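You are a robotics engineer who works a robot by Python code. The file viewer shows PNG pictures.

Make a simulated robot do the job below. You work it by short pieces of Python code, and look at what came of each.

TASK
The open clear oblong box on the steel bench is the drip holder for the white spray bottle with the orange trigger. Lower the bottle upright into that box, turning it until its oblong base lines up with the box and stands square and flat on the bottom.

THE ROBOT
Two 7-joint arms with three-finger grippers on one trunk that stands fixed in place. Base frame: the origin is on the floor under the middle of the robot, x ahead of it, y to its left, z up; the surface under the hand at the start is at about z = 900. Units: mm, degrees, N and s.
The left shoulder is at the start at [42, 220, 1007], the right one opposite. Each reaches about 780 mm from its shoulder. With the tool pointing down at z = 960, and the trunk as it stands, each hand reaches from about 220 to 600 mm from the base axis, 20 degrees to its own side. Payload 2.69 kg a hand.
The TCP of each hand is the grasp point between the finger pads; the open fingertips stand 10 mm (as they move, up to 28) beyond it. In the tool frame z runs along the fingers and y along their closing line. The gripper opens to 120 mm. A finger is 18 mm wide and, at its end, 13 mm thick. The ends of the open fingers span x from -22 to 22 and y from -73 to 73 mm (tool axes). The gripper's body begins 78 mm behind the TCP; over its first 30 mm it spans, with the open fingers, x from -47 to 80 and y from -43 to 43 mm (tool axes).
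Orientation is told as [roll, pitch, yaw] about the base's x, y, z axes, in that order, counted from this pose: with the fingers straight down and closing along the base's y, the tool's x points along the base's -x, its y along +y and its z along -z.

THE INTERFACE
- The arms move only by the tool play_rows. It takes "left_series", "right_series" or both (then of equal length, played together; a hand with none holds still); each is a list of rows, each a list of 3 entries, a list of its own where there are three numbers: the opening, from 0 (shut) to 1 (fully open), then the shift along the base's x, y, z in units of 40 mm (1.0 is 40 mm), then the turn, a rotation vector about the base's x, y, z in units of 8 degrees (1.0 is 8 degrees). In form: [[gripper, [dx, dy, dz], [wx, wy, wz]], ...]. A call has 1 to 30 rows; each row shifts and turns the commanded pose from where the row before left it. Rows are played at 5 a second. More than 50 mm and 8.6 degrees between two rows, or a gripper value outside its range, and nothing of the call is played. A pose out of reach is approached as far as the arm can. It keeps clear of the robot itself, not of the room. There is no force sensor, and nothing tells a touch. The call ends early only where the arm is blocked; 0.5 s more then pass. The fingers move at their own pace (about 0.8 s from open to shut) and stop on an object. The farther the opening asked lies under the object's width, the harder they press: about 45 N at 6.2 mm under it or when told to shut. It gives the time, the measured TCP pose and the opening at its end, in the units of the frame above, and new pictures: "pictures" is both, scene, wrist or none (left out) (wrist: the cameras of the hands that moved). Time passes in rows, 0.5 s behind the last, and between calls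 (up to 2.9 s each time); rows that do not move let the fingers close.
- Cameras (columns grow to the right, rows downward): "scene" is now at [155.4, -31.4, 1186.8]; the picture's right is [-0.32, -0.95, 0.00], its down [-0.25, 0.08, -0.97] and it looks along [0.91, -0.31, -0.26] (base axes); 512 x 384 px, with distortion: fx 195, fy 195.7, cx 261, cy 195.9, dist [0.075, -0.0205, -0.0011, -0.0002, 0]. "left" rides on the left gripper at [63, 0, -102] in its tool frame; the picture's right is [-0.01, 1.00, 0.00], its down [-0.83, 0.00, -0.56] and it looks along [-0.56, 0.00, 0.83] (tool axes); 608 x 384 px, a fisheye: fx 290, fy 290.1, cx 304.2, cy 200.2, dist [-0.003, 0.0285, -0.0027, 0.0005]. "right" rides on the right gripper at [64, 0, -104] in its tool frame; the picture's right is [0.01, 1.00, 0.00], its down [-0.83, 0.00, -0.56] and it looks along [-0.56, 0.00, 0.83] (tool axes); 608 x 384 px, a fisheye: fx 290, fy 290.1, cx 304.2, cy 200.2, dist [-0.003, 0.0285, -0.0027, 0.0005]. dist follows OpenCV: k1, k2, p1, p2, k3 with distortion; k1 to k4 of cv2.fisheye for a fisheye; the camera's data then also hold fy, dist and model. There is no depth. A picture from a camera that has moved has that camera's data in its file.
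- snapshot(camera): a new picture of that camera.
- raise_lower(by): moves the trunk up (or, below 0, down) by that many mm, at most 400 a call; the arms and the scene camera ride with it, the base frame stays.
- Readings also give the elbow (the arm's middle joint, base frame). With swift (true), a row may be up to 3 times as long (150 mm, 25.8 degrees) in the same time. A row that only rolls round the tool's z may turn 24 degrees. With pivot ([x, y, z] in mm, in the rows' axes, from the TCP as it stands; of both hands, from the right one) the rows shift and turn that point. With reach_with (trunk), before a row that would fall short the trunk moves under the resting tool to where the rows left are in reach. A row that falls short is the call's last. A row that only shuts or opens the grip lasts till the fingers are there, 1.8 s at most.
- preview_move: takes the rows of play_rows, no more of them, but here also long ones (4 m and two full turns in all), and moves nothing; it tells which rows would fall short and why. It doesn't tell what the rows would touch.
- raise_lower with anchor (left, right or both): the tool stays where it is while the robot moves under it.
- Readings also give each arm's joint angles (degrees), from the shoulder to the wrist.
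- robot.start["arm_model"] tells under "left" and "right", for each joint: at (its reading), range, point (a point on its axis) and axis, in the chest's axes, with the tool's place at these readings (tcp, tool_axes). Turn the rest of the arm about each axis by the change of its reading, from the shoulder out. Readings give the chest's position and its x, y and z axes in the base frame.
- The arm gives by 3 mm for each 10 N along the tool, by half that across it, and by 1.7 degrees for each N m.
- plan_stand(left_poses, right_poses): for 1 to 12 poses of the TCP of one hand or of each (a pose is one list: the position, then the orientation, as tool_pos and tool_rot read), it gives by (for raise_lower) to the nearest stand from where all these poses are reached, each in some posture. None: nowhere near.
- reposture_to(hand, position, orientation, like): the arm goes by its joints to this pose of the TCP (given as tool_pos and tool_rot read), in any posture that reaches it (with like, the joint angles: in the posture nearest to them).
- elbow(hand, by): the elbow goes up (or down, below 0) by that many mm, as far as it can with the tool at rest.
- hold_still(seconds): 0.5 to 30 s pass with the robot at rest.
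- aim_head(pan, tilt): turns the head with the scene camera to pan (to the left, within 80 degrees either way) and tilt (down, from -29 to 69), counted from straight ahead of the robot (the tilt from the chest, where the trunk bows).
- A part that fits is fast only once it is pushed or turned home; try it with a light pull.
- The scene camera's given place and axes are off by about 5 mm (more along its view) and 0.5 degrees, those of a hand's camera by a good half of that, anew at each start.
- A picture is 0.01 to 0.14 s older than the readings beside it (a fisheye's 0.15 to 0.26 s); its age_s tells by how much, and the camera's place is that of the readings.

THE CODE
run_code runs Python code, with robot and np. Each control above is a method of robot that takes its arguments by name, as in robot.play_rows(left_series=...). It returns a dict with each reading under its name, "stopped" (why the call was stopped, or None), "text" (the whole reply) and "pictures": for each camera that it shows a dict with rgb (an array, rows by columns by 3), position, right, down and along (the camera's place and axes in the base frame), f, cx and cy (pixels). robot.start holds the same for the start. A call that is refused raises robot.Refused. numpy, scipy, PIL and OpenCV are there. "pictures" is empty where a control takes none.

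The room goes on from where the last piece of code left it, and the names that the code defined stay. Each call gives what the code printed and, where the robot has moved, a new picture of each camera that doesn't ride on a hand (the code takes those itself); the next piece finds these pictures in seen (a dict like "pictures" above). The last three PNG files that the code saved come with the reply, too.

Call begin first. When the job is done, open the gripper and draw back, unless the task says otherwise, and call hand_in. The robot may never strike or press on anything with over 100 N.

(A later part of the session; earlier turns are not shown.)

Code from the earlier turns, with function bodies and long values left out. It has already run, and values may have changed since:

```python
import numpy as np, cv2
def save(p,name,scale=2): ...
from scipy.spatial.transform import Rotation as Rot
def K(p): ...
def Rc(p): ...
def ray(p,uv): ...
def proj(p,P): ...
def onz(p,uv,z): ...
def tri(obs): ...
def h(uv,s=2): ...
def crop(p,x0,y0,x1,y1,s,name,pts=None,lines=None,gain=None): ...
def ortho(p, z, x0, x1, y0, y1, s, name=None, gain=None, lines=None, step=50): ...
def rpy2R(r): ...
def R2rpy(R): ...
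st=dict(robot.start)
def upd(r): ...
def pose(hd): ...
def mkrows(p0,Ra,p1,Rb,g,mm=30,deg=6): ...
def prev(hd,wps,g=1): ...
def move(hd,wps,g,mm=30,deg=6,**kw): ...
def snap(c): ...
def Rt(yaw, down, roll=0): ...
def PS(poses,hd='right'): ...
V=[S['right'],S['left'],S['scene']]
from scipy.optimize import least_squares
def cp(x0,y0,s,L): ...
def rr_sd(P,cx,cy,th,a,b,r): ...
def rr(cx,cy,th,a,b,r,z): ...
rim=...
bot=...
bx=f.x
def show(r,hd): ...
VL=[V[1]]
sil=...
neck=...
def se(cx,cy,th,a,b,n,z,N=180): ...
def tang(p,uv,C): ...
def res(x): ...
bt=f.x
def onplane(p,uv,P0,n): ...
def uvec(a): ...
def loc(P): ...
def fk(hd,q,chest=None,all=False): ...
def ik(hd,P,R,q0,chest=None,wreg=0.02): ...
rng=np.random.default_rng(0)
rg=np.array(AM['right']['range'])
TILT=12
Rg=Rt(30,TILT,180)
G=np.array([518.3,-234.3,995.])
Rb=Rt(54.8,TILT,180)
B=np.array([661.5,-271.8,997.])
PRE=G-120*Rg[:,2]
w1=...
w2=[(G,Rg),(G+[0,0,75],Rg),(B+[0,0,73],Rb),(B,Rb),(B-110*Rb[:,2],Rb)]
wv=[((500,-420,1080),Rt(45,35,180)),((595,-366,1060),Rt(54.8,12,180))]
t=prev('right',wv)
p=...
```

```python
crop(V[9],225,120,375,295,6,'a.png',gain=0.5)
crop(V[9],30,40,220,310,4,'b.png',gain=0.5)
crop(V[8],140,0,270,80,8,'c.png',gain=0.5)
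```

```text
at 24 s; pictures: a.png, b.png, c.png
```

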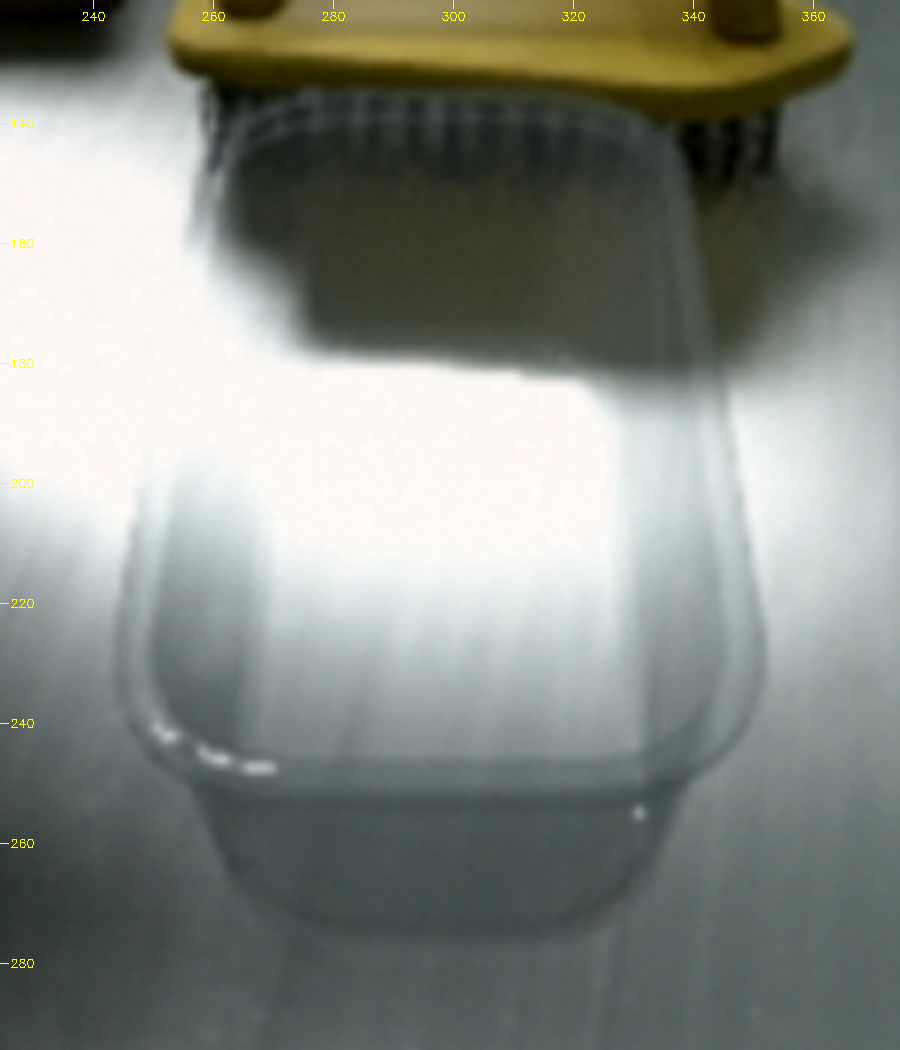

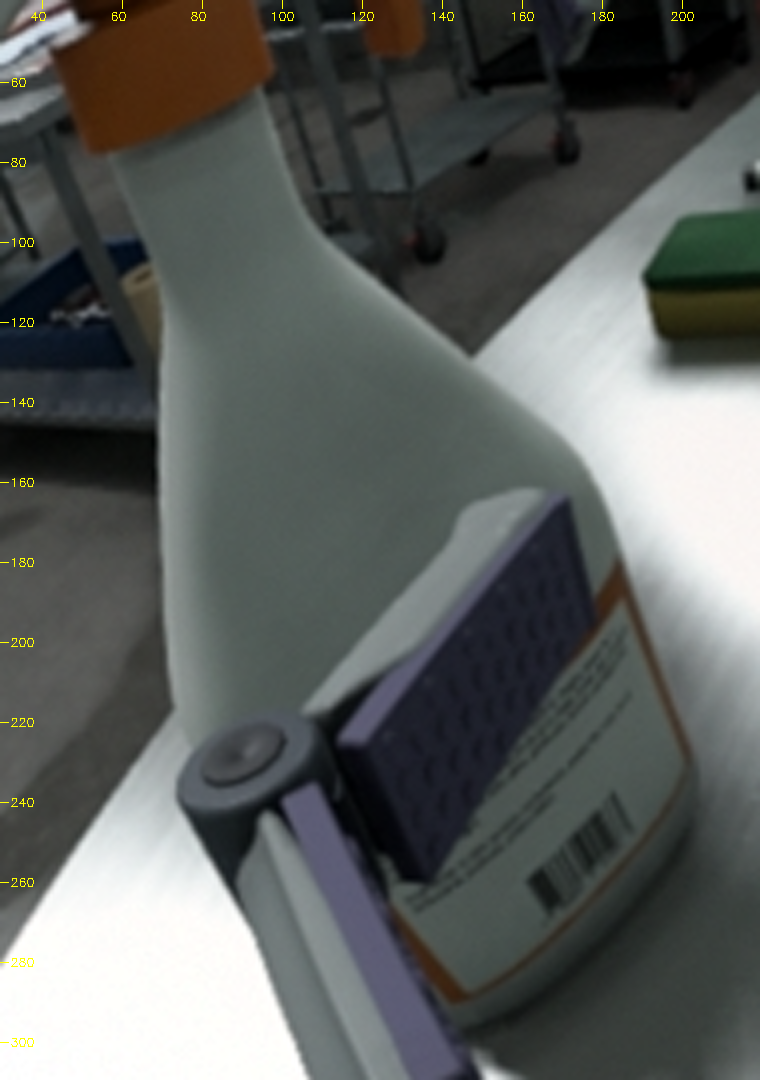

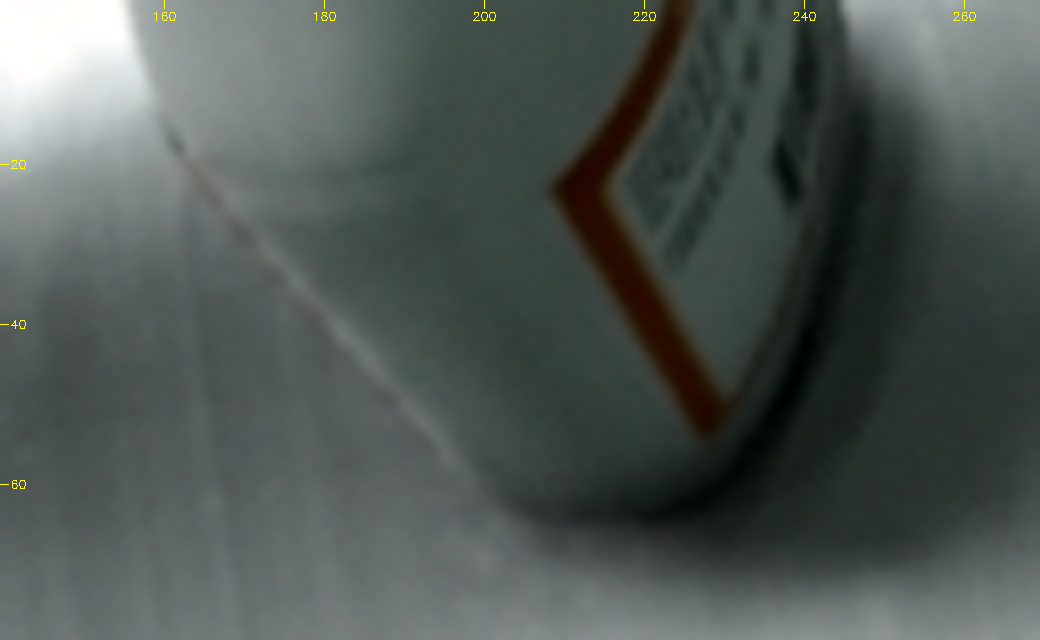

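```python
wv=[((490,-420,1060),Rt(45,15,180)),((410,-345,1040),Rg),(PRE,Rg)]
t=prev('right',wv+w2); print(t)
if 'every row' in t:
    move('right',wv,1); robot.hold_still(seconds=0.5)
    p=snap('right'); V.append(p); print(len(V))
    save(p,'a.png')
    crop(p,230,60,380,290,5,'b.png',gain=0.5)
```

```text
every row is in reach
stopped None t 26.7 right [416.7, -292.6, 1019.1] [0.0, 78.0, -150.2] w 120.2 q [166.5, -10.7, -60.1, 135.4, 109.3, -105.2, 38.8] el [224.2, -190.2, 1238.8] chest [23.3, -0.6, 1015.0]
  > right joints allow a turn about the tool's z of: [130.0, -210.0]
11
at 27 s; pictures: scene, a.png, b.png
```

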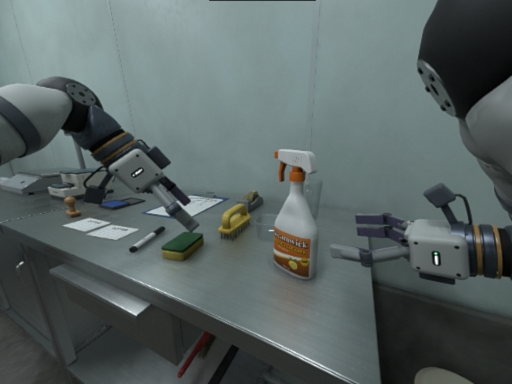

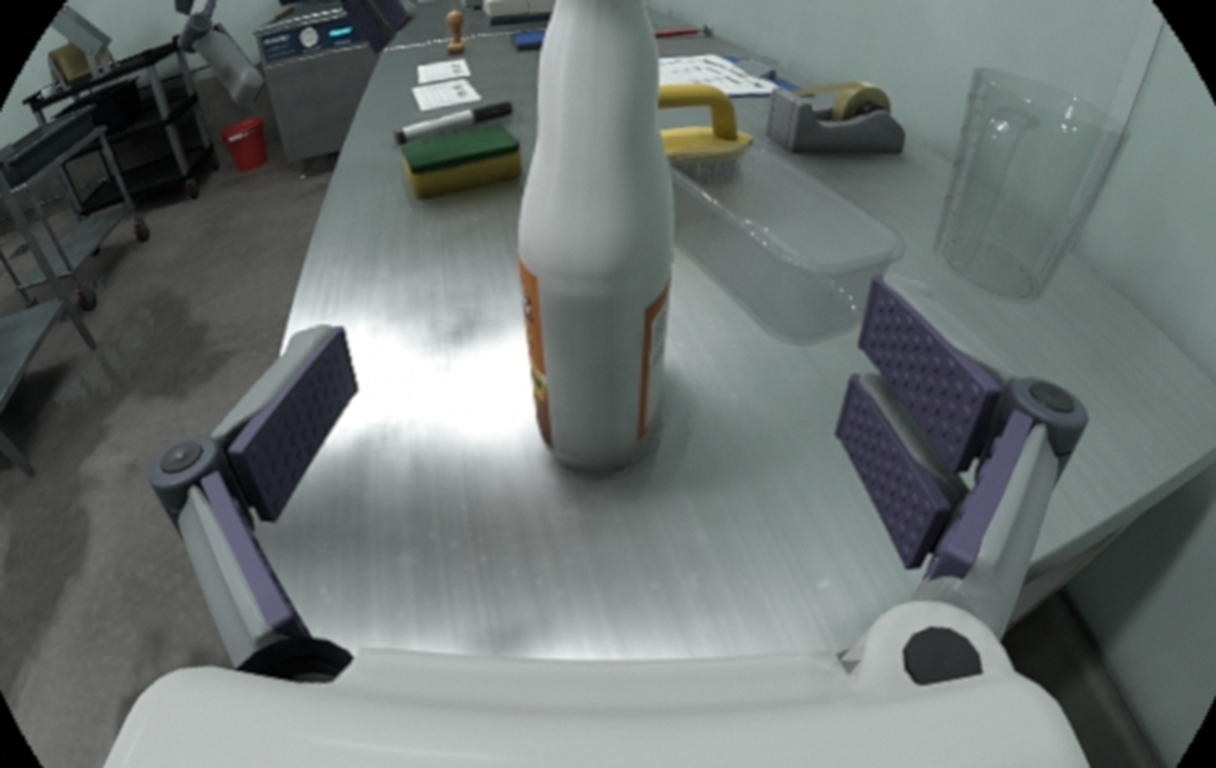

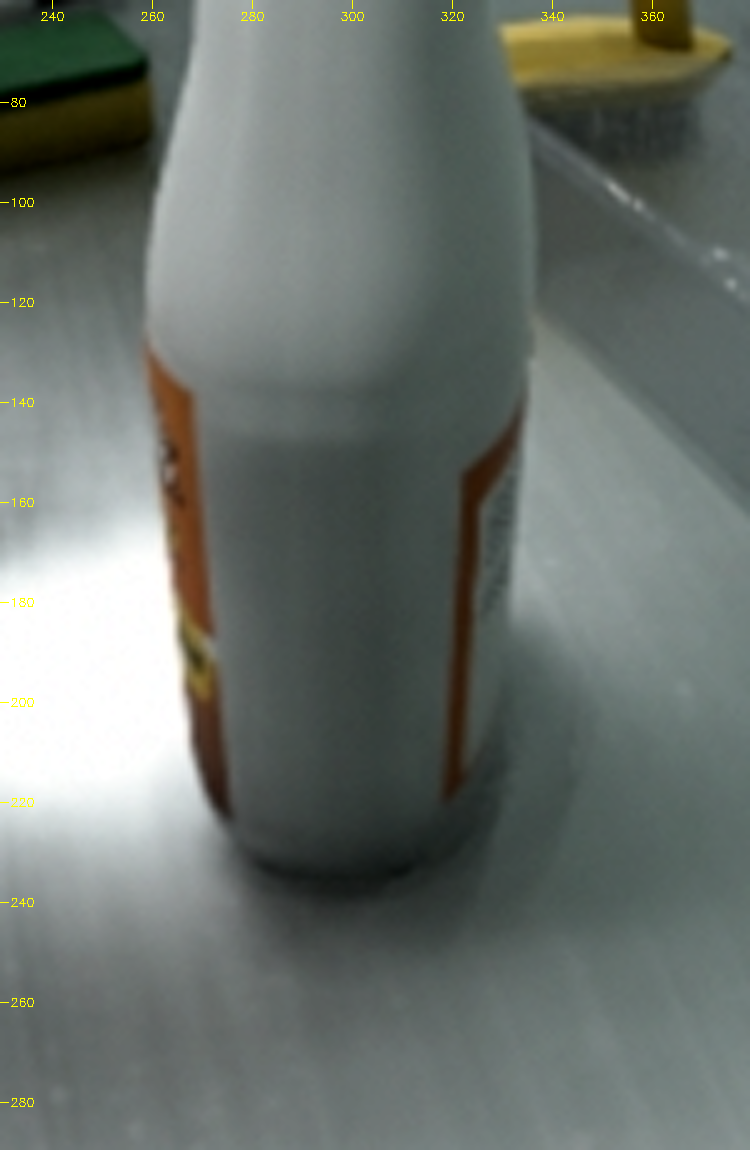

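```python
def corr(p,c):
    q=dict(p); M=Rc(p); M2=M@Rot.from_rotvec(np.radians(c[:3])).as_matrix()
    q['position']=p['position']+M@c[3:6]; q['right'],q['down'],q['along']=M2.T; return q
isL=lambda p: any(p is v for v in VL)
rim2=rim+[(V[9],cp(225,120,6,[(200,185),(225,130),(270,97),(350,89),(450,88),(560,90),(640,110),(685,160),(705,260),(735,420),(755,560),(766,660),(745,735),(700,772),(600,797),(450,797),(300,795),(170,770),(125,715),(112,650),(122,570),(138,490)])),
          (VL[2],cp(185,130,5,[(517,415),(580,445),(670,474),(750,462),(850,436)]))]
bot2=bot+[(V[9],cp(225,120,6,[(250,910),(330,935),(450,940),(560,938),(630,900)])),(VL[2],cp(185,130,5,[(565,232),(650,190),(750,147),(850,104),(900,94),(950,110)])),(VL[1],cp(245,135,5,[(520,250),(620,222),(720,196),(780,190)]))]
sil2=sil+[(V[10],cp(230,60,5,[(146,350),(160,480),(178,620)])),(V[10],cp(230,60,5,[(528,390),(520,500),(510,610)])),(V[9],cp(30,40,4,[(625,575),(660,670),(692,755)])),(V[8],cp(140,0,8,[(220,210),(320,320),(420,430)]))]
neck2=neck+[(V[9],cp(30,40,4,[(130,205)])),(V[9],cp(30,40,4,[(281,150)]))]
feats={'c1':[(V[0],h((760,35))),(V[4],h((1088,95))),(V[5],h((988,238))),(V[6],h((921,41))),(V[7],h((915,30))),(V[8],h((232,392))),(VL[0],h((232,110))),(VL[1],h((258,214)))],
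 'c2':[(V[4],h((110,261))),(V[6],h((4,268))),(V[7],h((13,277))),(V[8],h((1145,169)))],
 'bl_top':[(V[5],cp(265,130,5,(351,362))),(V[6],cp(245,105,5,(207,372))),(V[8],cp(140,0,8,(550,190))),(V[10],cp(230,60,5,(463,472)))],
 'bl_bot':[(V[5],cp(265,130,5,(333,122))),(V[6],cp(245,105,5,(217,120))),(V[8],cp(140,0,8,(706,440))),(V[10],cp(230,60,5,(443,803))),(V[9],cp(30,40,4,(453,1005)))],
 'fl_top':[(V[6],cp(245,105,5,(391,437))),(V[10],cp(230,60,5,(193,393))),(V[0],cp(200,140,5,(823,282))),(VL[1],cp(245,135,5,(72,420)))],
 'fl_bot':[(V[6],cp(245,105,5,(378,115))),(V[10],cp(230,60,5,(234,823))),(V[0],cp(200,140,5,(768,104))),(VL[1],cp(245,135,5,(97,120))),(VL[0],cp(20,170,5,(552,115)))]}
fn=list(feats); X0=np.concatenate([tri(feats[k])[0] for k in fn])
def resall(x,parts=False):
    cr,cl,b,t,X=x[:6],x[6:12],x[12:21],x[21:28],x[28:].reshape(-1,3)
    cache={}
    def cc(p):
        if id(p) not in cache: cache[id(p)]=corr(p,cl if isL(p) else cr)
        return cache[id(p)]
    o={}
    o['rim']=np.concatenate([rr_sd(onz(cc(p),uv,b[6]),*b[:6]) for p,uv in rim2])/1.5
    o['bot']=np.concatenate([rr_sd(onz(cc(p),uv,b[7]),b[0],b[1],b[2],b[3]-b[8],b[4]-b[8],b[5]-b[8]*.5) for p,uv in bot2])/1.5
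    C=se(*t[:6],0); N=se(t[0],t[1],0,t[6],t[6],2,0)
    o['sil']=np.concatenate([tang(cc(p),uv,C) for p,uv in sil2]+[tang(cc(p),uv,N) for p,uv in neck2])
    o['f']=np.concatenate([proj(cc(p),X[i])-uv for i,k in enumerate(fn) for p,uv in feats[k]])/0.8
    o['pr']=np.r_[cr[:3]/.4,cr[3:]/3,cl[:3]/.4,cl[3:]/3]
    return o if parts else np.concatenate(list(o.values()))
f=least_squares(resall,np.r_[np.zeros(12),bx,bt,X0],loss='soft_l1',diff_step=None,x_scale=1.0)
x=f.x; np.set_printoptions(precision=2)
print('cr',x[:6],'cl',x[6:12]); print('box',x[12:21]); print('bottle',x[21:28]); print(dict(zip(fn,x[28:].reshape(-1,3))))
for k,v in resall(x,True).items(): print(k,np.std(v).round(2),np.abs(v).max().round(1))
CR,CL,bx2,bt2=x[:6],x[6:12],x[12:21],x[21:28]
```

```text
cr [ 0.02 -0.07 -0.05  2.43  1.56 -1.72] cl [ 0.31 -0.41  0.05  0.29  0.94 -8.4 ]
box [ 660.55 -269.49   54.73   81.99   45.26   24.87  959.08  899.42   11.49]
bottle [ 515.01 -234.39   25.96   52.58   29.43    2.71   13.29]
{'c1': array([ 278.85, -218.39,  899.24]), 'c2': array([ 752.83, -689.18,  891.58]), 'bl_top': array([ 482.1 , -271.66,  986.98]), 'bl_bot': array([ 482.69, -271.39,  917.55]), 'fl_top': array([ 464.19, -240.9 ,  999.77]), 'fl_bot': array([ 463.95, -240.93,  913.56])}
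rim 0.83 2.7
bot 0.83 2.1
sil 0.46 1.2
f 0.45 1.3
pr 0.94 2.8
at 27 s; pictures: none, as the robot has not moved
```

```python
a,_=tri([(corr(VL[1],CL),cp(245,135,5,(488,420))),(corr(VL[2],CL),cp(185,130,5,(422,427)))]); b=x[28:].reshape(-1,3)[4]; print(a,b,np.degrees(np.arctan2(*(a-b)[[1,0]])))
Rg=Rt(26,TILT,180); G=np.array([515.0,-234.4,993.]); Rb=Rt(54.7,TILT,180); B=np.array([660.5,-269.5,995.])
PRE=G-110*Rg[:,2]
w2=[(PRE,Rg),(G,Rg),(G+[0,0,80],Rg),(B+[0,0,78],Rb),(B,Rb),(B-110*Rb[:,2],Rb)]
t=prev('right',w2); print(t)
if 'every row' in t:
    move('right',[(PRE,Rg),(G-55*Rg[:,2],Rg)],1,mm=15); robot.hold_still(seconds=0.5)
    p=snap('right'); V.append(p); q=corr(p,CR)
    crop(p,0,0,608,384,2,'a.png',lines=[proj(q,se(*bt2[:6],998)),proj(q,se(*bt2[:6],908))])
```

```text
[ 552.85 -201.26  998.25] [ 464.19 -240.9   999.77] 24.08818132566344
right hand would fall short: row 3 (row 3: joint 1, 2 at its end (1 is at the shoulder); short by 19.0 mm and 0.0 degrees; another posture of the arm reaches the last pose; with reach_with the robot looks for a place from which the rows are in reach)
at 27 s; pictures: scene
```

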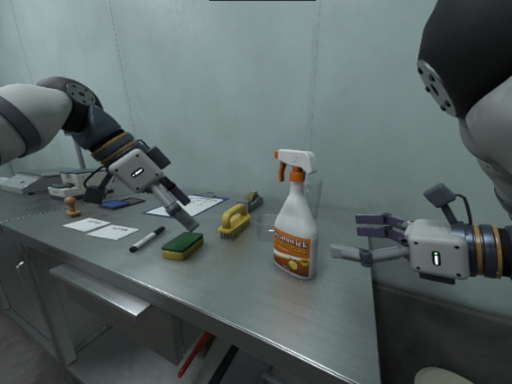

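```python
np.set_printoptions(precision=0)
def manifold(P,R,q0,sgn,n=14,step=12):
    q,e=ik('right',P,R,np.array(q0,float),wreg=0.001); out=[]; prevn=None
    for i in range(n):
        p0,R0_=fk('right',q); J=np.zeros((6,7))
        for j in range(7):
            dq=q.copy(); dq[j]+=1e-3; p1,R1=fk('right',dq); J[:,j]=np.r_[p1-p0,Rot.from_matrix(R1@R0_.T).as_rotvec(degrees=True)*4]/1e-3
        nv=np.linalg.svd(J)[2][-1]
        if prevn is None: nv*=sgn*np.sign(nv[2])
        elif nv@prevn<0: nv=-nv
        prevn=nv
        print(q,round(e,1),fk('right',q,all=True)[2][3])
        if e>1: break
        q,e=ik('right',P,R,q+nv*step,wreg=0.001)
q0=st['right_joint angles']
for P in [PRE,G,G+[0,0,80]]:
    print('at',P); manifold(P,Rg,q0,1,n=9,step=25); print('-'); manifold(P,Rg,q0,-1,n=4,step=25)
np.set_printoptions(precision=1)
```

```text
at [ 418. -282. 1016.]
[ 167.  -15.  -58.  140.  115. -103.   40.] 0.0 [ 218. -169. 1235.]
[ 170.  -13.  -56.  140.  114. -100.   38.] 0.0 [ 209. -177. 1243.]
[ 170.  -13.  -56.  140.  114. -100.   38.] 0.0 [ 209. -177. 1243.]
[ 170.  -13.  -56.  140.  114. -100.   38.] 0.0 [ 209. -177. 1243.]
[ 170.  -13.  -56.  140.  114. -100.   38.] 0.0 [ 209. -177. 1243.]
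[ 170.  -13.  -56.  140.  114. -100.   38.] 0.0 [ 209. -177. 1243.]
[ 170.  -13.  -56.  140.  114. -100.   38.] 0.0 [ 209. -177. 1243.]
[ 170.  -13.  -56.  140.  114. -100.   38.] 0.0 [ 209. -177. 1243.]
[ 170.  -13.  -56.  140.  114. -100.   38.] 0.0 [ 209. -177. 1243.]
-
[ 167.  -15.  -58.  140.  115. -103.   40.] 0.0 [ 218. -169. 1235.]
[ 155.  -21.  -68.  140.  121. -115.   47.] 0.0 [ 255. -141. 1191.]
[ 155.  -21.  -68.  140.  121. -115.   47.] 0.0 [ 255. -141. 1191.]
[ 155.  -21.  -68.  140.  121. -115.   47.] 0.0 [ 255. -141. 1191.]
at [ 515. -234.  993.]
[162. -21. -42. 127. 133. -89.  47.] 0.0 [ 238. -134. 1206.]
[170. -11. -32. 127. 128. -78.  38.] 0.0 [ 216. -182. 1239.]
[170. -11. -32. 127. 128. -78.  38.] 0.0 [ 216. -182. 1239.]
[170. -11. -32. 127. 128. -78.  38.] 0.0 [ 216. -182. 1239.]
[170. -11. -32. 127. 128. -78.  38.] 0.0 [ 216. -182. 1239.]
[170. -11. -32. 127. 128. -78.  38.] 0.0 [ 216. -182. 1239.]
[170. -11. -32. 127. 128. -78.  38.] 0.0 [ 216. -182. 1239.]
[170. -11. -32. 127. 128. -78.  38.] 0.0 [ 216. -182. 1239.]
[170. -11. -32. 127. 128. -78.  38.] 0.0 [ 216. -182. 1239.]
-
[162. -21. -42. 127. 133. -89.  47.] 0.0 [ 238. -134. 1206.]
[160. -23. -44. 127. 134. -91.  49.] 0.0 [ 242. -125. 1198.]
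[160. -23. -44. 127. 134. -91.  49.] 0.0 [ 242. -125. 1198.]
[160. -23. -44. 127. 134. -91.  49.] 0.0 [ 242. -125. 1198.]
at [ 515. -234. 1073.]
[170. -23. -48. 121. 124. -86.  60.] 7.9 [ 205. -126. 1231.]
-
[170. -23. -48. 121. 124. -86.  60.] 7.9 [ 205. -126. 1231.]
at 27 s; pictures: none, as the robot has not moved
```

```python
np.set_printoptions(precision=0)
path=[(PRE,Rg),(G,Rg),(G+[0,0,80],Rg),((G+B)/2+[0,0,80],Rt(40,TILT,180)),(B+[0,0,78],Rb),(B,Rb),(B-110*Rb[:,2],Rb)]
sols=[]
for k in range(60):
    q,e=ik('right',G,Rg,rng.uniform(rg[:,0],rg[:,1]),wreg=0.002)
    if e<0.5:
        m=np.min(np.r_[q-rg[:,0],rg[:,1]-q]); sols.append((m,q))
sols.sort(key=lambda s:-s[0])
for m,q in sols[:25]: print(round(m),q,fk('right',q,all=True)[2][3])
np.set_printoptions(precision=1)
```

```text
17 [139.  80.  67. 127.  39.  24.  59.] [ 115. -503. 1033.]
17 [113.  81.  95. 127.  45.  27.  51.] [ 117. -504. 1012.]
17 [112.  81.  97. 127.  45.  27.  51.] [ 117. -504. 1011.]
17 [108.  81. 101. 127.  46.  27.  49.] [ 117. -503. 1008.]
17 [109.  81. 101. 127.  45.  27.  50.] [ 117. -503. 1008.]
17 [105.  80. 105. 127.  46.  28.  49.] [ 118. -503. 1005.]
17 [103.  80. 107. 127.  46.  28.  48.] [ 118. -503. 1004.]
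17 [ -32.  101. -122.  127.   37.   22.   63.] [ 114. -502. 1041.]
17 [ -29.  101. -125.  127.   35.   22.   64.] [ 114. -502. 1044.]
17 [101.  80. 109. 127.  47.  28.  47.] [ 118. -503. 1002.]
17 [100.  80. 110. 127.  47.  28.  47.] [ 118. -503. 1001.]
17 [ 98.  80. 112. 127.  47.  29.  47.] [ 118. -503.  999.]
17 [ 96.  80. 114. 127.  47.  29.  46.] [ 119. -503.  998.]
17 [  87.   79.  125.  127. -131.  -31. -137.] [ 120. -502.  988.]
14 [ 80.  78. 133. 127.  50.  32.  41.] [ 121. -501.  979.]
12 [ 77.  77. 135. 127.  51.  33.  40.] [ 122. -500.  977.]
10 [ 76.  77. 137. 127.  51.  33.  39.] [ 122. -500.  974.]
9 [ -18.  103. -138.  127. -151.  -20. -108.] [ 113. -500. 1059.]
7 [163.  77.  41. 127.  29.  20.  73.] [ 113. -500. 1060.]
6 [ -15.  104. -141.  127.   27.   20.   75.] [ 113. -499. 1063.]
5 [165.  76.  38. 127.  27.  20.  75.] [ 113. -499. 1065.]
4 [166.  75.  37. 127.  26.  19.  77.] [ 113. -498. 1067.]
3 [ 70.  75. 144. 127.  52.  35.  37.] [ 124. -498.  965.]
0 [ 160.  -23.  -44.  127.  -45.   91. -131.] [ 242. -125. 1198.]
0 [ 68.  74. 147. 127.  53.  36.  36.] [ 125. -497.  959.]
at 27 s; pictures: none, as the robot has not moved
```

```python
np.set_printoptions(precision=0)
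FP=np.array([480,-520,1080.])
print(prev('right',[((400,-380,1050),Rg),(FP,Rg)]))
manifold(FP,Rg,[150,20,-50,80,100,-90,70],1,n=12,step=25)
np.set_printoptions(precision=1)
```

```text
every row is in reach
[165.  25. -64.  75. 100. -95.  67.] 0.0 [ 204. -369. 1201.]
[170.  28. -59.  75.  93. -89.  66.] 0.0 [ 185. -378. 1208.]
[170.  28. -59.  75.  93. -89.  66.] 0.0 [ 185. -378. 1208.]
[170.  28. -59.  75.  93. -89.  66.] 0.0 [ 185. -378. 1208.]
[170.  28. -59.  75.  93. -89.  66.] 0.0 [ 185. -378. 1208.]
[170.  28. -59.  75.  93. -89.  66.] 0.0 [ 185. -378. 1208.]
[170.  28. -59.  75.  93. -89.  66.] 0.0 [ 185. -378. 1208.]
[170.  28. -59.  75.  93. -89.  66.] 0.0 [ 185. -378. 1208.]
[170.  28. -59.  75.  93. -89.  66.] 0.0 [ 185. -378. 1208.]
[170.  28. -59.  75.  93. -89.  66.] 0.0 [ 185. -378. 1208.]
[170.  28. -59.  75.  93. -89.  66.] 0.0 [ 185. -378. 1208.]
[170.  28. -59.  75.  93. -89.  66.] 0.0 [ 185. -378. 1208.]
at 27 s; pictures: scene
```

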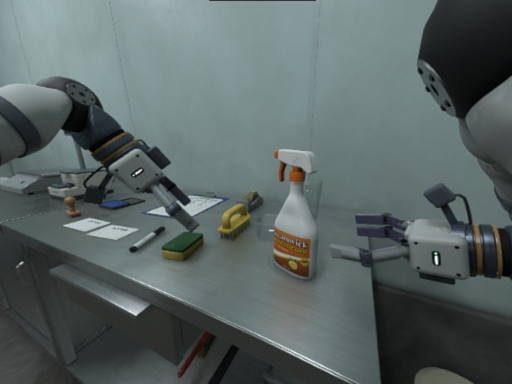

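```python
np.set_printoptions(precision=0)
for FP in [np.array([480,-520,1080.]),np.array([450,-560,1100.])]:
    qa,e=ik('right',FP,Rg,np.array([160,20,-65,75,100,-95,67.]),wreg=0.002)
    qb,e2=ik('right',FP,Rg,np.array([130,70,70,75,20,-20,80.]),wreg=0.002)
    print(qa,e,qb,e2)
    for s in np.linspace(0,1,9):
        P,R,pts=fk('right',qa+(qb-qa)*s,all=True); print('  ',P,'el',pts[3],'wr',pts[5])
np.set_printoptions(precision=1)
```

```text
[163.  25. -66.  75. 102. -97.  67.] 4.719254411504831e-06 [141.  91.  87.  75. -43. -56. 131.] 0.00025112427925382284
   [ 480. -520. 1080.] el [ 210. -366. 1198.] wr [ 286. -615. 1126.]
   [ 489. -463.  981.] el [ 211. -396. 1169.] wr [ 328. -602. 1039.]
   [ 483. -397.  925.] el [ 206. -423. 1140.] wr [ 364. -574.  980.]
   [ 474. -344.  905.] el [ 197. -445. 1113.] wr [ 392. -543.  954.]
   [ 470. -315.  908.] el [ 181. -465. 1089.] wr [ 410. -522.  957.]
   [ 477. -316.  928.] el [ 160. -482. 1067.] wr [ 415. -520.  986.]
   [ 491. -350.  962.] el [ 132. -496. 1048.] wr [ 399. -539. 1029.]
   [ 500. -419. 1012.] el [ 100. -507. 1031.] wr [ 357. -574. 1078.]
   [ 480. -520. 1080.] el [  61. -513. 1016.] wr [ 286. -615. 1126.]
[ 166.   32.  -70.   65.  100. -100.   72.] 4.453950463913703e-05 [146.  91.  89.  65. -45. -68. 129.] 0.00022174722777097326
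   [ 450. -560. 1100.] el [ 188. -397. 1190.] wr [ 256. -655. 1146.]
   [ 468. -509. 1013.] el [ 189. -421. 1161.] wr [ 304. -647. 1066.]
   [ 473. -451.  963.] el [ 186. -442. 1134.] wr [ 345. -623. 1012.]
   [ 472. -402.  944.] el [ 178. -459. 1110.] wr [ 377. -596.  988.]
   [ 472. -376.  947.] el [ 165. -474. 1088.] wr [ 396. -578.  994.]
   [ 476. -377.  966.] el [ 148. -487. 1068.] wr [ 399. -576. 1021.]
   [ 482. -407.  998.] el [ 125. -498. 1051.] wr [ 378. -591. 1062.]
   [ 479. -470. 1043.] el [  97. -507. 1035.] wr [ 331. -620. 1106.]
   [ 450. -560. 1100.] el [  63. -512. 1021.] wr [ 256. -655. 1146.]
at 27 s; pictures: none, as the robot has not moved
```

```python
np.set_printoptions(precision=0)
FP=np.array([550,-450,1070.]); FR=Rt(40,8,180)
print(prev('right',[((400,-370,1050),Rg),(FP,FR)]))
manifold(FP,FR,[145,20,-50,50,100,-100,80],1,n=12,step=25)
np.set_printoptions(precision=1)
pr=corr(V[10],CR); 
print('jug',tri([(pr,h((1008,125))),(corr(VL[2],CL),h((700,538)))]), onz(pr,h((988,268)),902))
```

```text
every row is in reach
[153.  25. -53.  61. 106. -98.  70.] 0.0 [ 246. -365. 1160.]
[160.  31. -40.  61.  90. -89.  69.] 0.0 [ 217. -388. 1171.]
[166.  39. -27.  61.  74. -79.  70.] 0.0 [ 190. -414. 1169.]
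[170.  46. -17.  61.  60. -72.  74.] 0.0 [ 170. -435. 1160.]
[170.  46. -17.  61.  60. -72.  74.] 0.0 [ 170. -435. 1160.]
[170.  46. -17.  61.  60. -72.  74.] 0.0 [ 170. -435. 1160.]
[170.  46. -17.  61.  60. -72.  74.] 0.0 [ 170. -435. 1160.]
[170.  46. -17.  61.  60. -72.  74.] 0.0 [ 170. -435. 1160.]
[170.  46. -17.  61.  60. -72.  74.] 0.0 [ 170. -435. 1160.]
[170.  46. -17.  61.  60. -72.  74.] 0.0 [ 170. -435. 1160.]
[170.  46. -17.  61.  60. -72.  74.] 0.0 [ 170. -435. 1160.]
[170.  46. -17.  61.  60. -72.  74.] 0.0 [ 170. -435. 1160.]
jug (array([ 708.8, -392.9, 1030.7]), [array([-0.4,  1. ]), array([0.1, 0.7])]) [ 788.6 -428.5  902. ]
at 27 s; pictures: scene
```

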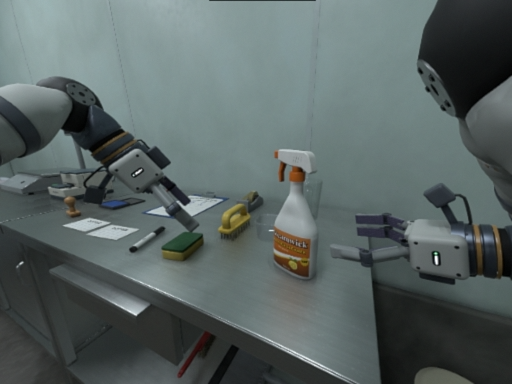

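```python
np.set_printoptions(precision=0)
FP=np.array([545,-470,1035.]); FR=Rt(40,3,180)
print(prev('right',[((400,-370,1050),Rg),(FP,FR)]))
manifold(FP,FR,[145,20,-50,50,100,-100,80],1,n=12,step=25)
np.set_printoptions(precision=1)
```

```text
every row is in reach
[ 147.   31.  -48.   59.  109. -100.   66.] 0.0 [ 247. -389. 1130.]
[155.  38. -36.  59.  92. -91.  64.] 0.0 [ 220. -412. 1139.]
[160.  45. -23.  59.  76. -81.  65.] 0.0 [ 192. -436. 1137.]
[164.  54. -10.  59.  59. -73.  68.] 0.0 [ 168. -458. 1123.]
[165.  61.   4.  59.  43. -66.  74.] 0.0 [ 150. -476. 1102.]
[161.  68.  20.  59.  28. -62.  81.] 0.0 [ 139. -487. 1079.]
[154.  73.  38.  59.  15. -60.  87.] 0.0 [ 133. -494. 1059.]
[142.  76.  56.  59.   5. -59.  92.] 0.0 [ 132. -497. 1042.]
[129.  77.  75.  59.  -4. -59.  96.] 0.0 [ 132. -498. 1028.]
[116.  77.  94.  59. -11. -60. 100.] 0.0 [ 133. -499. 1015.]
[102.  77. 113.  59. -19. -60. 104.] 0.0 [ 135. -498. 1002.]
[ 90.  75. 133.  59. -28. -62. 108.] 0.0 [ 139. -496.  988.]
at 27 s; pictures: scene
```

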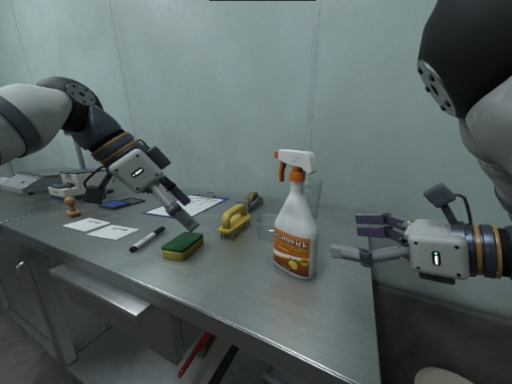

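```python
move('right',[((400,-370,1050),Rg),(FP,FR)],1)
def repost(q):
    r=upd(robot.reposture_to(hand='right',position=FP.tolist(),orientation=R2rpy(FR).tolist(),like=list(map(float,q)))); show(r,'right'); return r
r=repost([158,41,-30,59,84,-86,64])
```

```text
stopped None t 29.7 right [544.8, -470.2, 1034.7] [0.0, 86.6, -139.9] w 120.2 q [146.7, 30.6, -50.0, 58.3, 110.3, -101.3, 66.3] el [252.3, -386.0, 1129.9] chest [23.4, -0.5, 1014.9]
  > right joints allow a turn about the tool's z of: [100.0, -250.0]
stopped None t 30.9 right [544.8, -469.7, 1034.7] [0.5, 87.1, -139.5] w 120.2 q [158.4, 42.4, -28.1, 58.7, 82.5, -85.3, 64.0] el [203.7, -423.1, 1139.6] chest [23.4, -0.6, 1015.1]
at 31 s; pictures: scene
```

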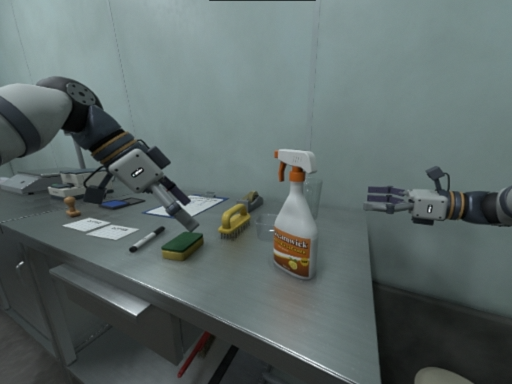

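```python
for q in [[164,54,-10,59,59,-73,68],[163,65,12,59,35,-64,77],[154,73,38,59,15,-60,87],[135,77,66,59,0,-59,94]]:
    r=repost(q)
w3=[((410,-370,1040),Rg)]+w2
print(prev('right',w3))
```

```text
stopped None t 32.0 right [544.9, -470.1, 1034.5] [-2.7, 86.9, -142.9] w 120.2 q [164.4, 54.0, -9.4, 59.0, 58.6, -72.4, 68.6] el [168.7, -461.3, 1124.0] chest [22.8, 0.8, 1015.7]
stopped None t 33.1 right [544.6, -470.2, 1033.4] [1.6, 87.1, -138.2] w 120.2 q [163.7, 64.4, 10.7, 58.4, 36.8, -64.6, 76.5] el [143.1, -478.7, 1089.1] chest [24.2, -0.8, 1014.5]
stopped None t 34.6 right [545.4, -470.6, 1034.7] [1.9, 86.9, -138.1] w 120.2 q [155.6, 73.2, 37.5, 59.1, 13.6, -59.8, 87.9] el [134.4, -493.1, 1056.7] chest [24.9, 0.5, 1009.3]
stopped None t 36.1 right [546.3, -470.3, 1038.2] [4.2, 87.1, -135.7] w 120.2 q [147.8, 75.8, 52.6, 59.3, 4.7, -59.2, 92.8] el [132.4, -497.0, 1040.1] chest [26.6, 0.2, 1009.1]
right hand would fall short: row 4 (row 4: joint 1, 2 at its end (1 is at the shoulder); short by 31.0 mm and 0.0 degrees; another posture of the arm reaches the last pose; with reach_with the robot looks for a place from which the rows are in reach)
at 36 s; pictures: scene
```

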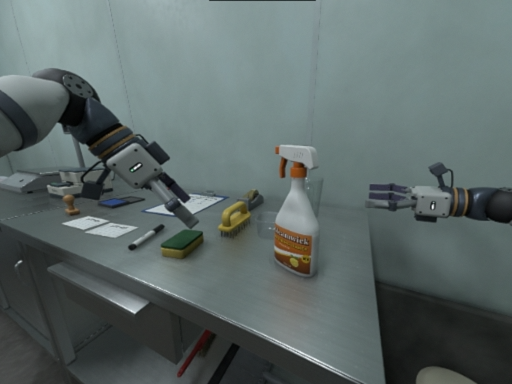

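```python
r=upd(robot.hold_still(seconds=0.5)); print(r['text'])
print(prev('right',[((470,-350,1030),Rg)]+w2))
print(prev('right',[((470,-350,1030),Rg),(G-85*Rg[:,2],Rg)]+w2[1:]))
def prevfine(hd,wps,g=1,mm=45,deg=8):
    p,R=pose(hd); rows=[]
    for p1,R1 in wps:
        rows+=mkrows(p,R,p1,R1,g,mm,deg); p,R=np.array(p1,float),R1
    print(len(rows)); return robot.preview_move(**{hd+'_series':rows[:30]})['text']
print(prevfine('right',w3))
```

```text
time_s: 36.6
left_tool_pos: [558.8, -11.2, 1051.6]
left_tool_rot: [0.1, -35.0, -80.0]
left_grip_width: 119.9
left_joint angles: [137.4, 4.4, 92.3, 32.2, -54.1, -88.3, -44.6]
left_elbow: [309.8, 214.9, 1124.0]
right_tool_pos: [544.0, -470.6, 1035.4]
right_tool_rot: [2.5, 86.9, -137.4]
right_grip_width: 120.2
right_joint angles: [147.4, 75.7, 52.5, 59.2, 4.9, -59.2, 92.5]
right_elbow: [131.1, -496.6, 1038.3]
trunk travel left (down, up): [-369.0, 69.0]
chest position: [26.9, 0.0, 1008.2]
chest axes: [[0.9204, 0.0, -0.391], [0.0, 1.0, 0.0], [0.391, 0.0, 0.9204]]
head pan, tilt: [-19.0, 15.1]
right hand would fall short: row 4 (row 4: joint 1, 2 at its end (1 is at the shoulder); short by 31.0 mm and 0.0 degrees; another posture of the arm reaches the last pose; with reach_with the robot looks for a place from which the rows are in reach)
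right hand would fall short: row 4 (row 4: joint 1, 2 at its end (1 is at the shoulder); short by 31.0 mm and 0.0 degrees; another posture of the arm reaches the last pose; with reach_with the robot looks for a place from which the rows are in reach)
21
right hand would fall short: row 12 (row 12: joint 1, 2 at its end (1 is at the shoulder); short by 31.0 mm and 0.0 degrees; another posture of the arm reaches the last pose; with reach_with the robot looks for a place from which the rows are in reach)
at 37 s; pictures: scene
```

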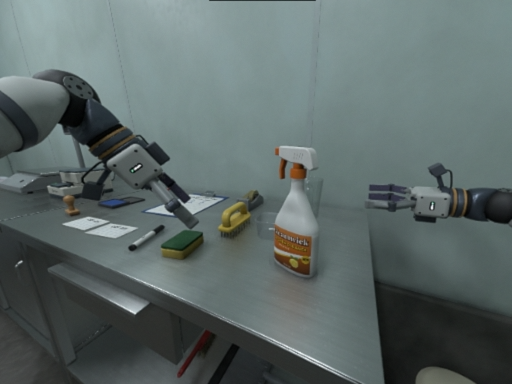

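```python
move('right',[((480,-420,1035),Rt(33,8,180))],1)
move('right',[((415,-340,1030),Rg)],1)
print(prev('right',w2))
```

```text
stopped None t 37.6 right [480.3, -419.4, 1034.8] [-0.5, 82.3, -147.5] w 120.2 q [163.2, 98.8, 57.2, 97.9, -41.2, -41.4, 129.9] el [42.5, -508.3, 982.5] chest [24.1, 0.3, 1014.5]
  > right joints allow a turn about the tool's z of: [40.0, -300.0]
stopped None t 39.5 right [416.4, -339.8, 1030.0] [0.4, 77.7, -153.8] w 120.2 q [124.2, 109.3, 97.5, 130.2, -73.0, -29.2, 172.3] el [-24.7, -502.8, 995.7] chest [25.0, -0.6, 1013.2]
  > right joints allow a turn about the tool's z of: [0.0, -350.0]
every row is in reach
at 40 s; pictures: scene
```

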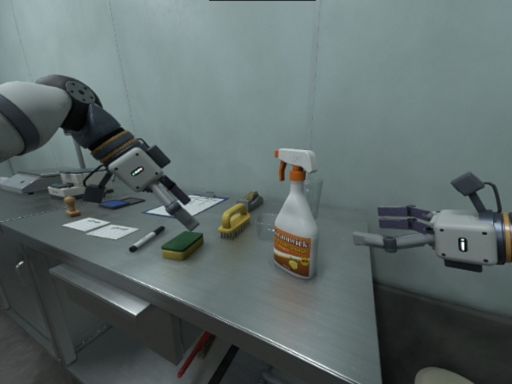

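```python
move('right',[(PRE,Rg)],1,mm=12)
print(prev('right',w2[1:]))
robot.hold_still(seconds=0.5)
p=snap('right'); V.append(p); q=corr(p,CR)
crop(p,0,0,608,384,2,'a.png',lines=[proj(q,se(*bt2[:6],998)),proj(q,se(*bt2[:6],908))])
```

```text
stopped None t 41.0 right [417.3, -282.8, 1016.3] [-1.4, 77.9, -155.5] w 120.2 q [53.2, 124.6, 146.0, 139.9, -61.1, 8.8, 172.7] el [-16.5, -470.7, 1150.5] chest [24.8, -0.8, 1013.0]
  > right joints allow a turn about the tool's z of: [140.0, -350.0]
every row is in reach
at 42 s; pictures: scene, a.png
```

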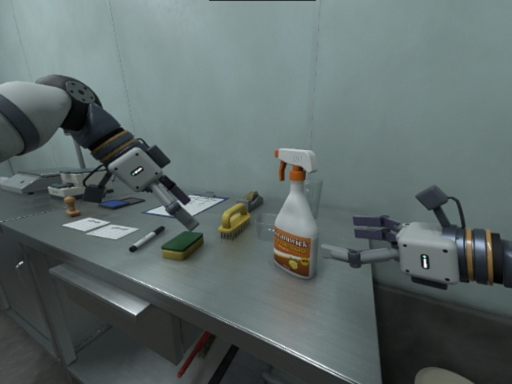

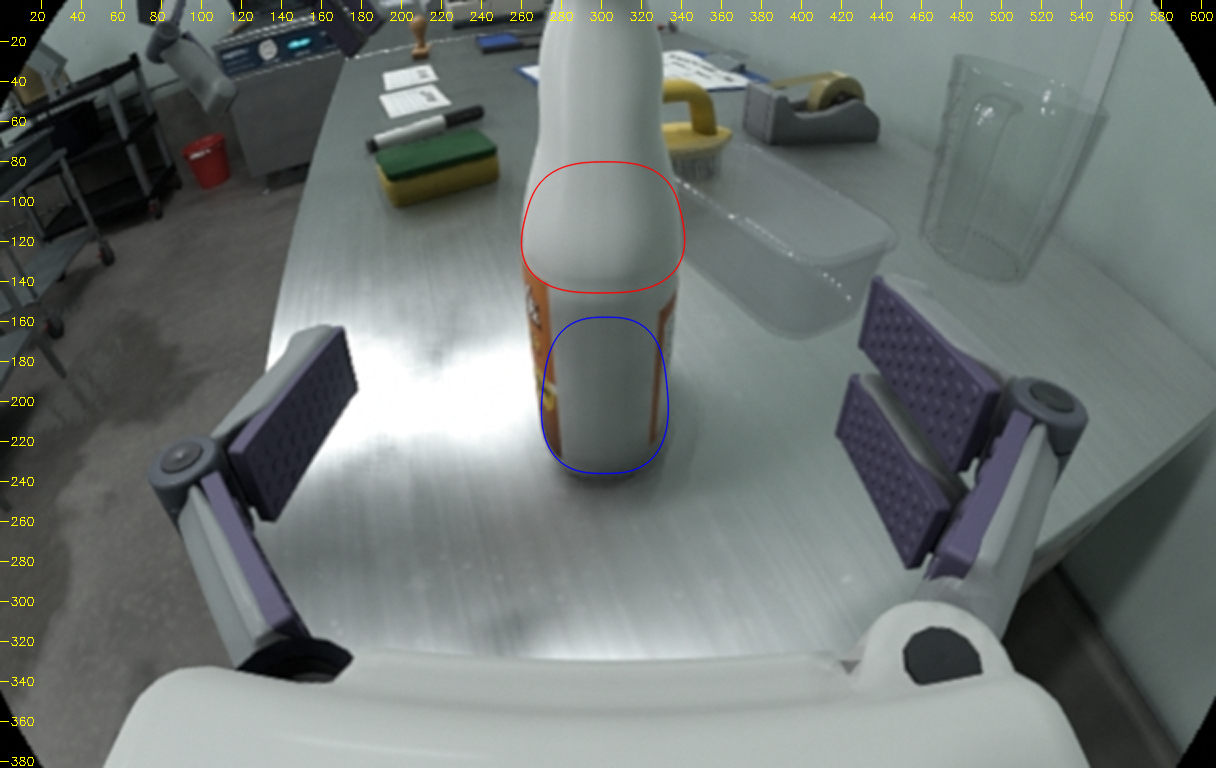

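```python
move('right',[(G-80*Rg[:,2],Rg)],1,mm=8)
move('right',[(G-55*Rg[:,2],Rg)],1,mm=8)
print(prev('right',w2[1:]))
```

```text
stopped None t 44.5 right [446.1, -268.5, 1008.9] [-0.3, 78.3, -154.2] w 120.2 q [75.1, 101.3, 135.2, 137.3, 55.5, 17.9, 46.7] el [24.1, -511.9, 1044.2] chest [24.2, -0.3, 1014.0]
  > right joints allow a turn about the tool's z of: [130.0, -230.0]
stopped None t 45.5 right [464.5, -257.3, 1004.2] [1.6, 78.0, -152.6] w 120.2 q [75.0, 93.6, 136.8, 135.0, 54.3, 24.0, 44.8] el [55.4, -514.2, 1018.1] chest [24.3, -0.3, 1014.0]
  > right joints allow a turn about the tool's z of: [130.0, -220.0]
every row is in reach
at 46 s; pictures: scene
```

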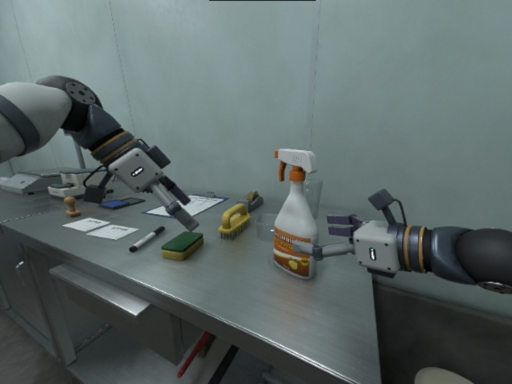

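```python
move('right',[(G,Rg)],1,mm=8)
upd(robot.hold_still(seconds=0.5)); print(pose('right')[0], R2rpy(pose('right')[1]), Rot.from_matrix(pose('right')[1]@Rg.T).as_rotvec(degrees=True))
print(prev('right',w2[2:]))
p=snap('right'); V.append(p); q=corr(p,CR)
crop(p,0,0,608,384,2,'a.png',lines=[proj(q,se(*bt2[:6],998)),proj(q,se(*bt2[:6],908))])
p=snap('left'); VL.append(p); crop(p,120,100,440,330,3.5,'b.png')
```

```text
stopped None t 47.6 right [515.6, -234.1, 995.0] [-0.5, 77.7, -154.4] w 120.2 q [87.4, 78.8, 124.2, 126.7, 50.4, 31.0, 42.3] el [121.7, -501.3, 989.7] chest [22.3, -0.3, 1017.0]
  > right joints allow a turn about the tool's z of: [130.0, -220.0]
[ 516.1 -234.1  994.5] [  -0.5   77.7 -154.5] [-0.   0.3 -0. ]
every row is in reach
at 48 s; pictures: scene, a.png, b.png
```

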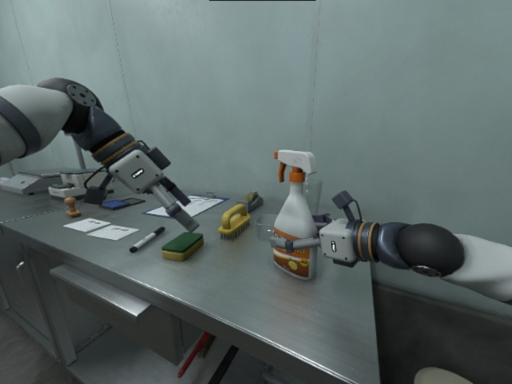

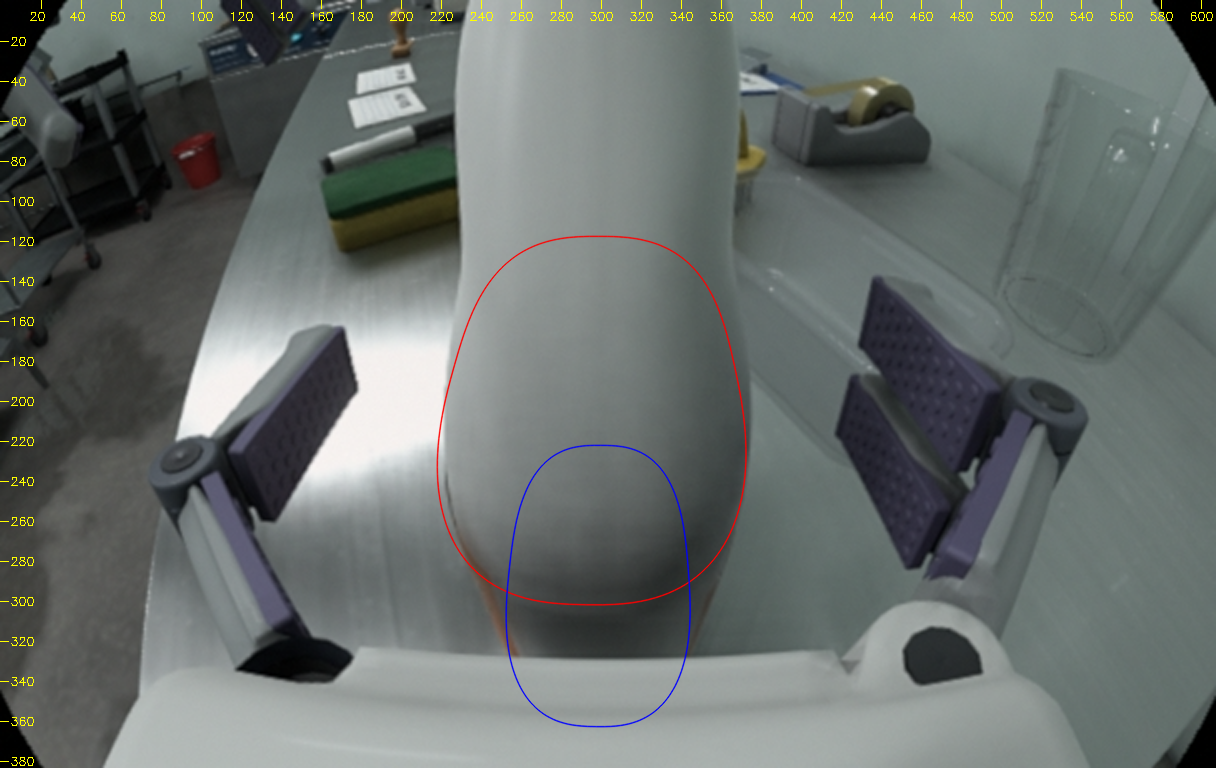

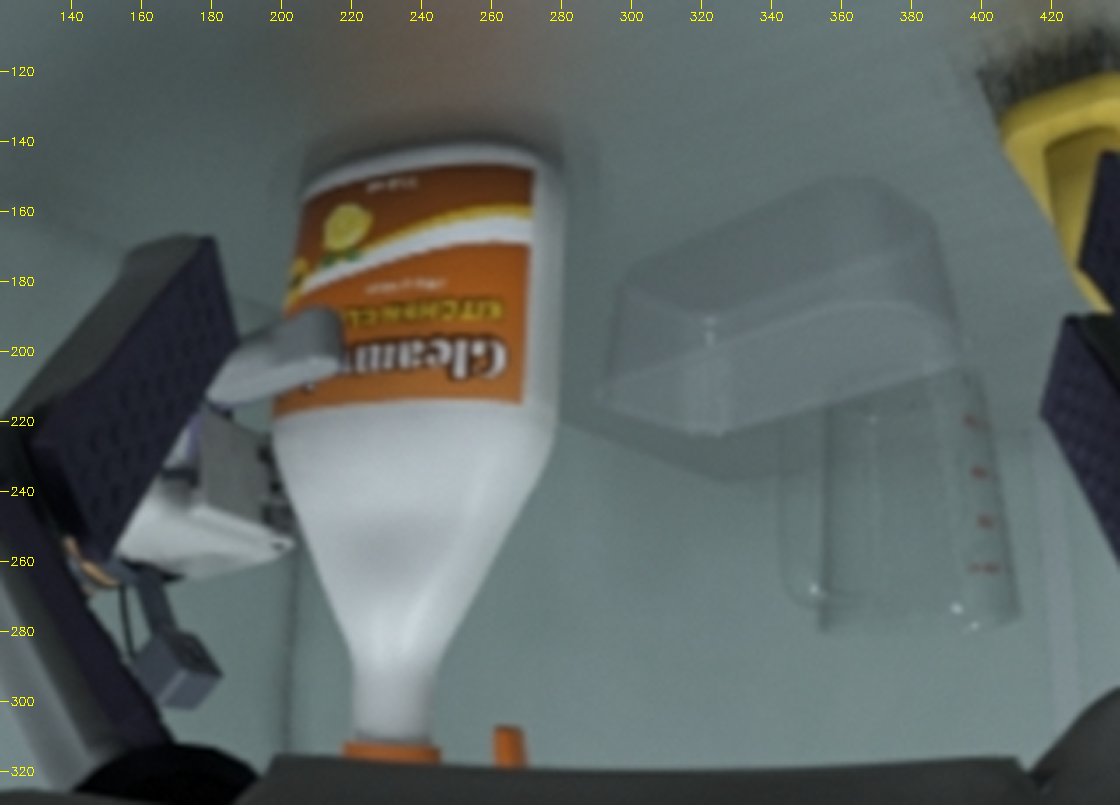

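```python
Z=[0,0,0]
rows=[[0.8,[0,0,-2/40],Z],[0.65,Z,Z],[0.56,Z,Z],[0.52,Z,Z],[0.48,Z,Z],[0.43,Z,Z],[0.43,Z,Z],[0.43,Z,Z]]
r=upd(robot.play_rows(right_series=rows)); show(r,'right')
GR=0.43
upd(robot.hold_still(seconds=0.5)); Pg,Rgm=pose('right'); print(Pg,Rot.from_matrix(Rgm@Rg.T).as_rotvec(degrees=True),st['right_grip_width'])
p=snap('right'); Vg=p; q=corr(p,CR)
crop(p,0,0,608,384,2,'a.png',lines=[proj(q,se(*bt2[:6],998)),proj(q,se(*bt2[:6],908))])
p=snap('left'); VL.append(p); crop(p,120,100,440,330,3.5,'b.png')
Sg=snap('scene')
```

```text
stopped None t 50.4 right [516.2, -233.9, 991.1] [-0.5, 77.7, -154.5] w 55.5 q [86.9, 78.9, 124.0, 126.8, 49.4, 30.6, 43.0] el [120.9, -503.9, 989.8] chest [22.8, -0.4, 1017.0]
  > right joints allow a turn about the tool's z of: [130.0, -220.0]
[ 516.1 -233.8  991.1] [-0.   0.3  0.1] 55.5
at 51 s; pictures: scene, a.png, b.png
```

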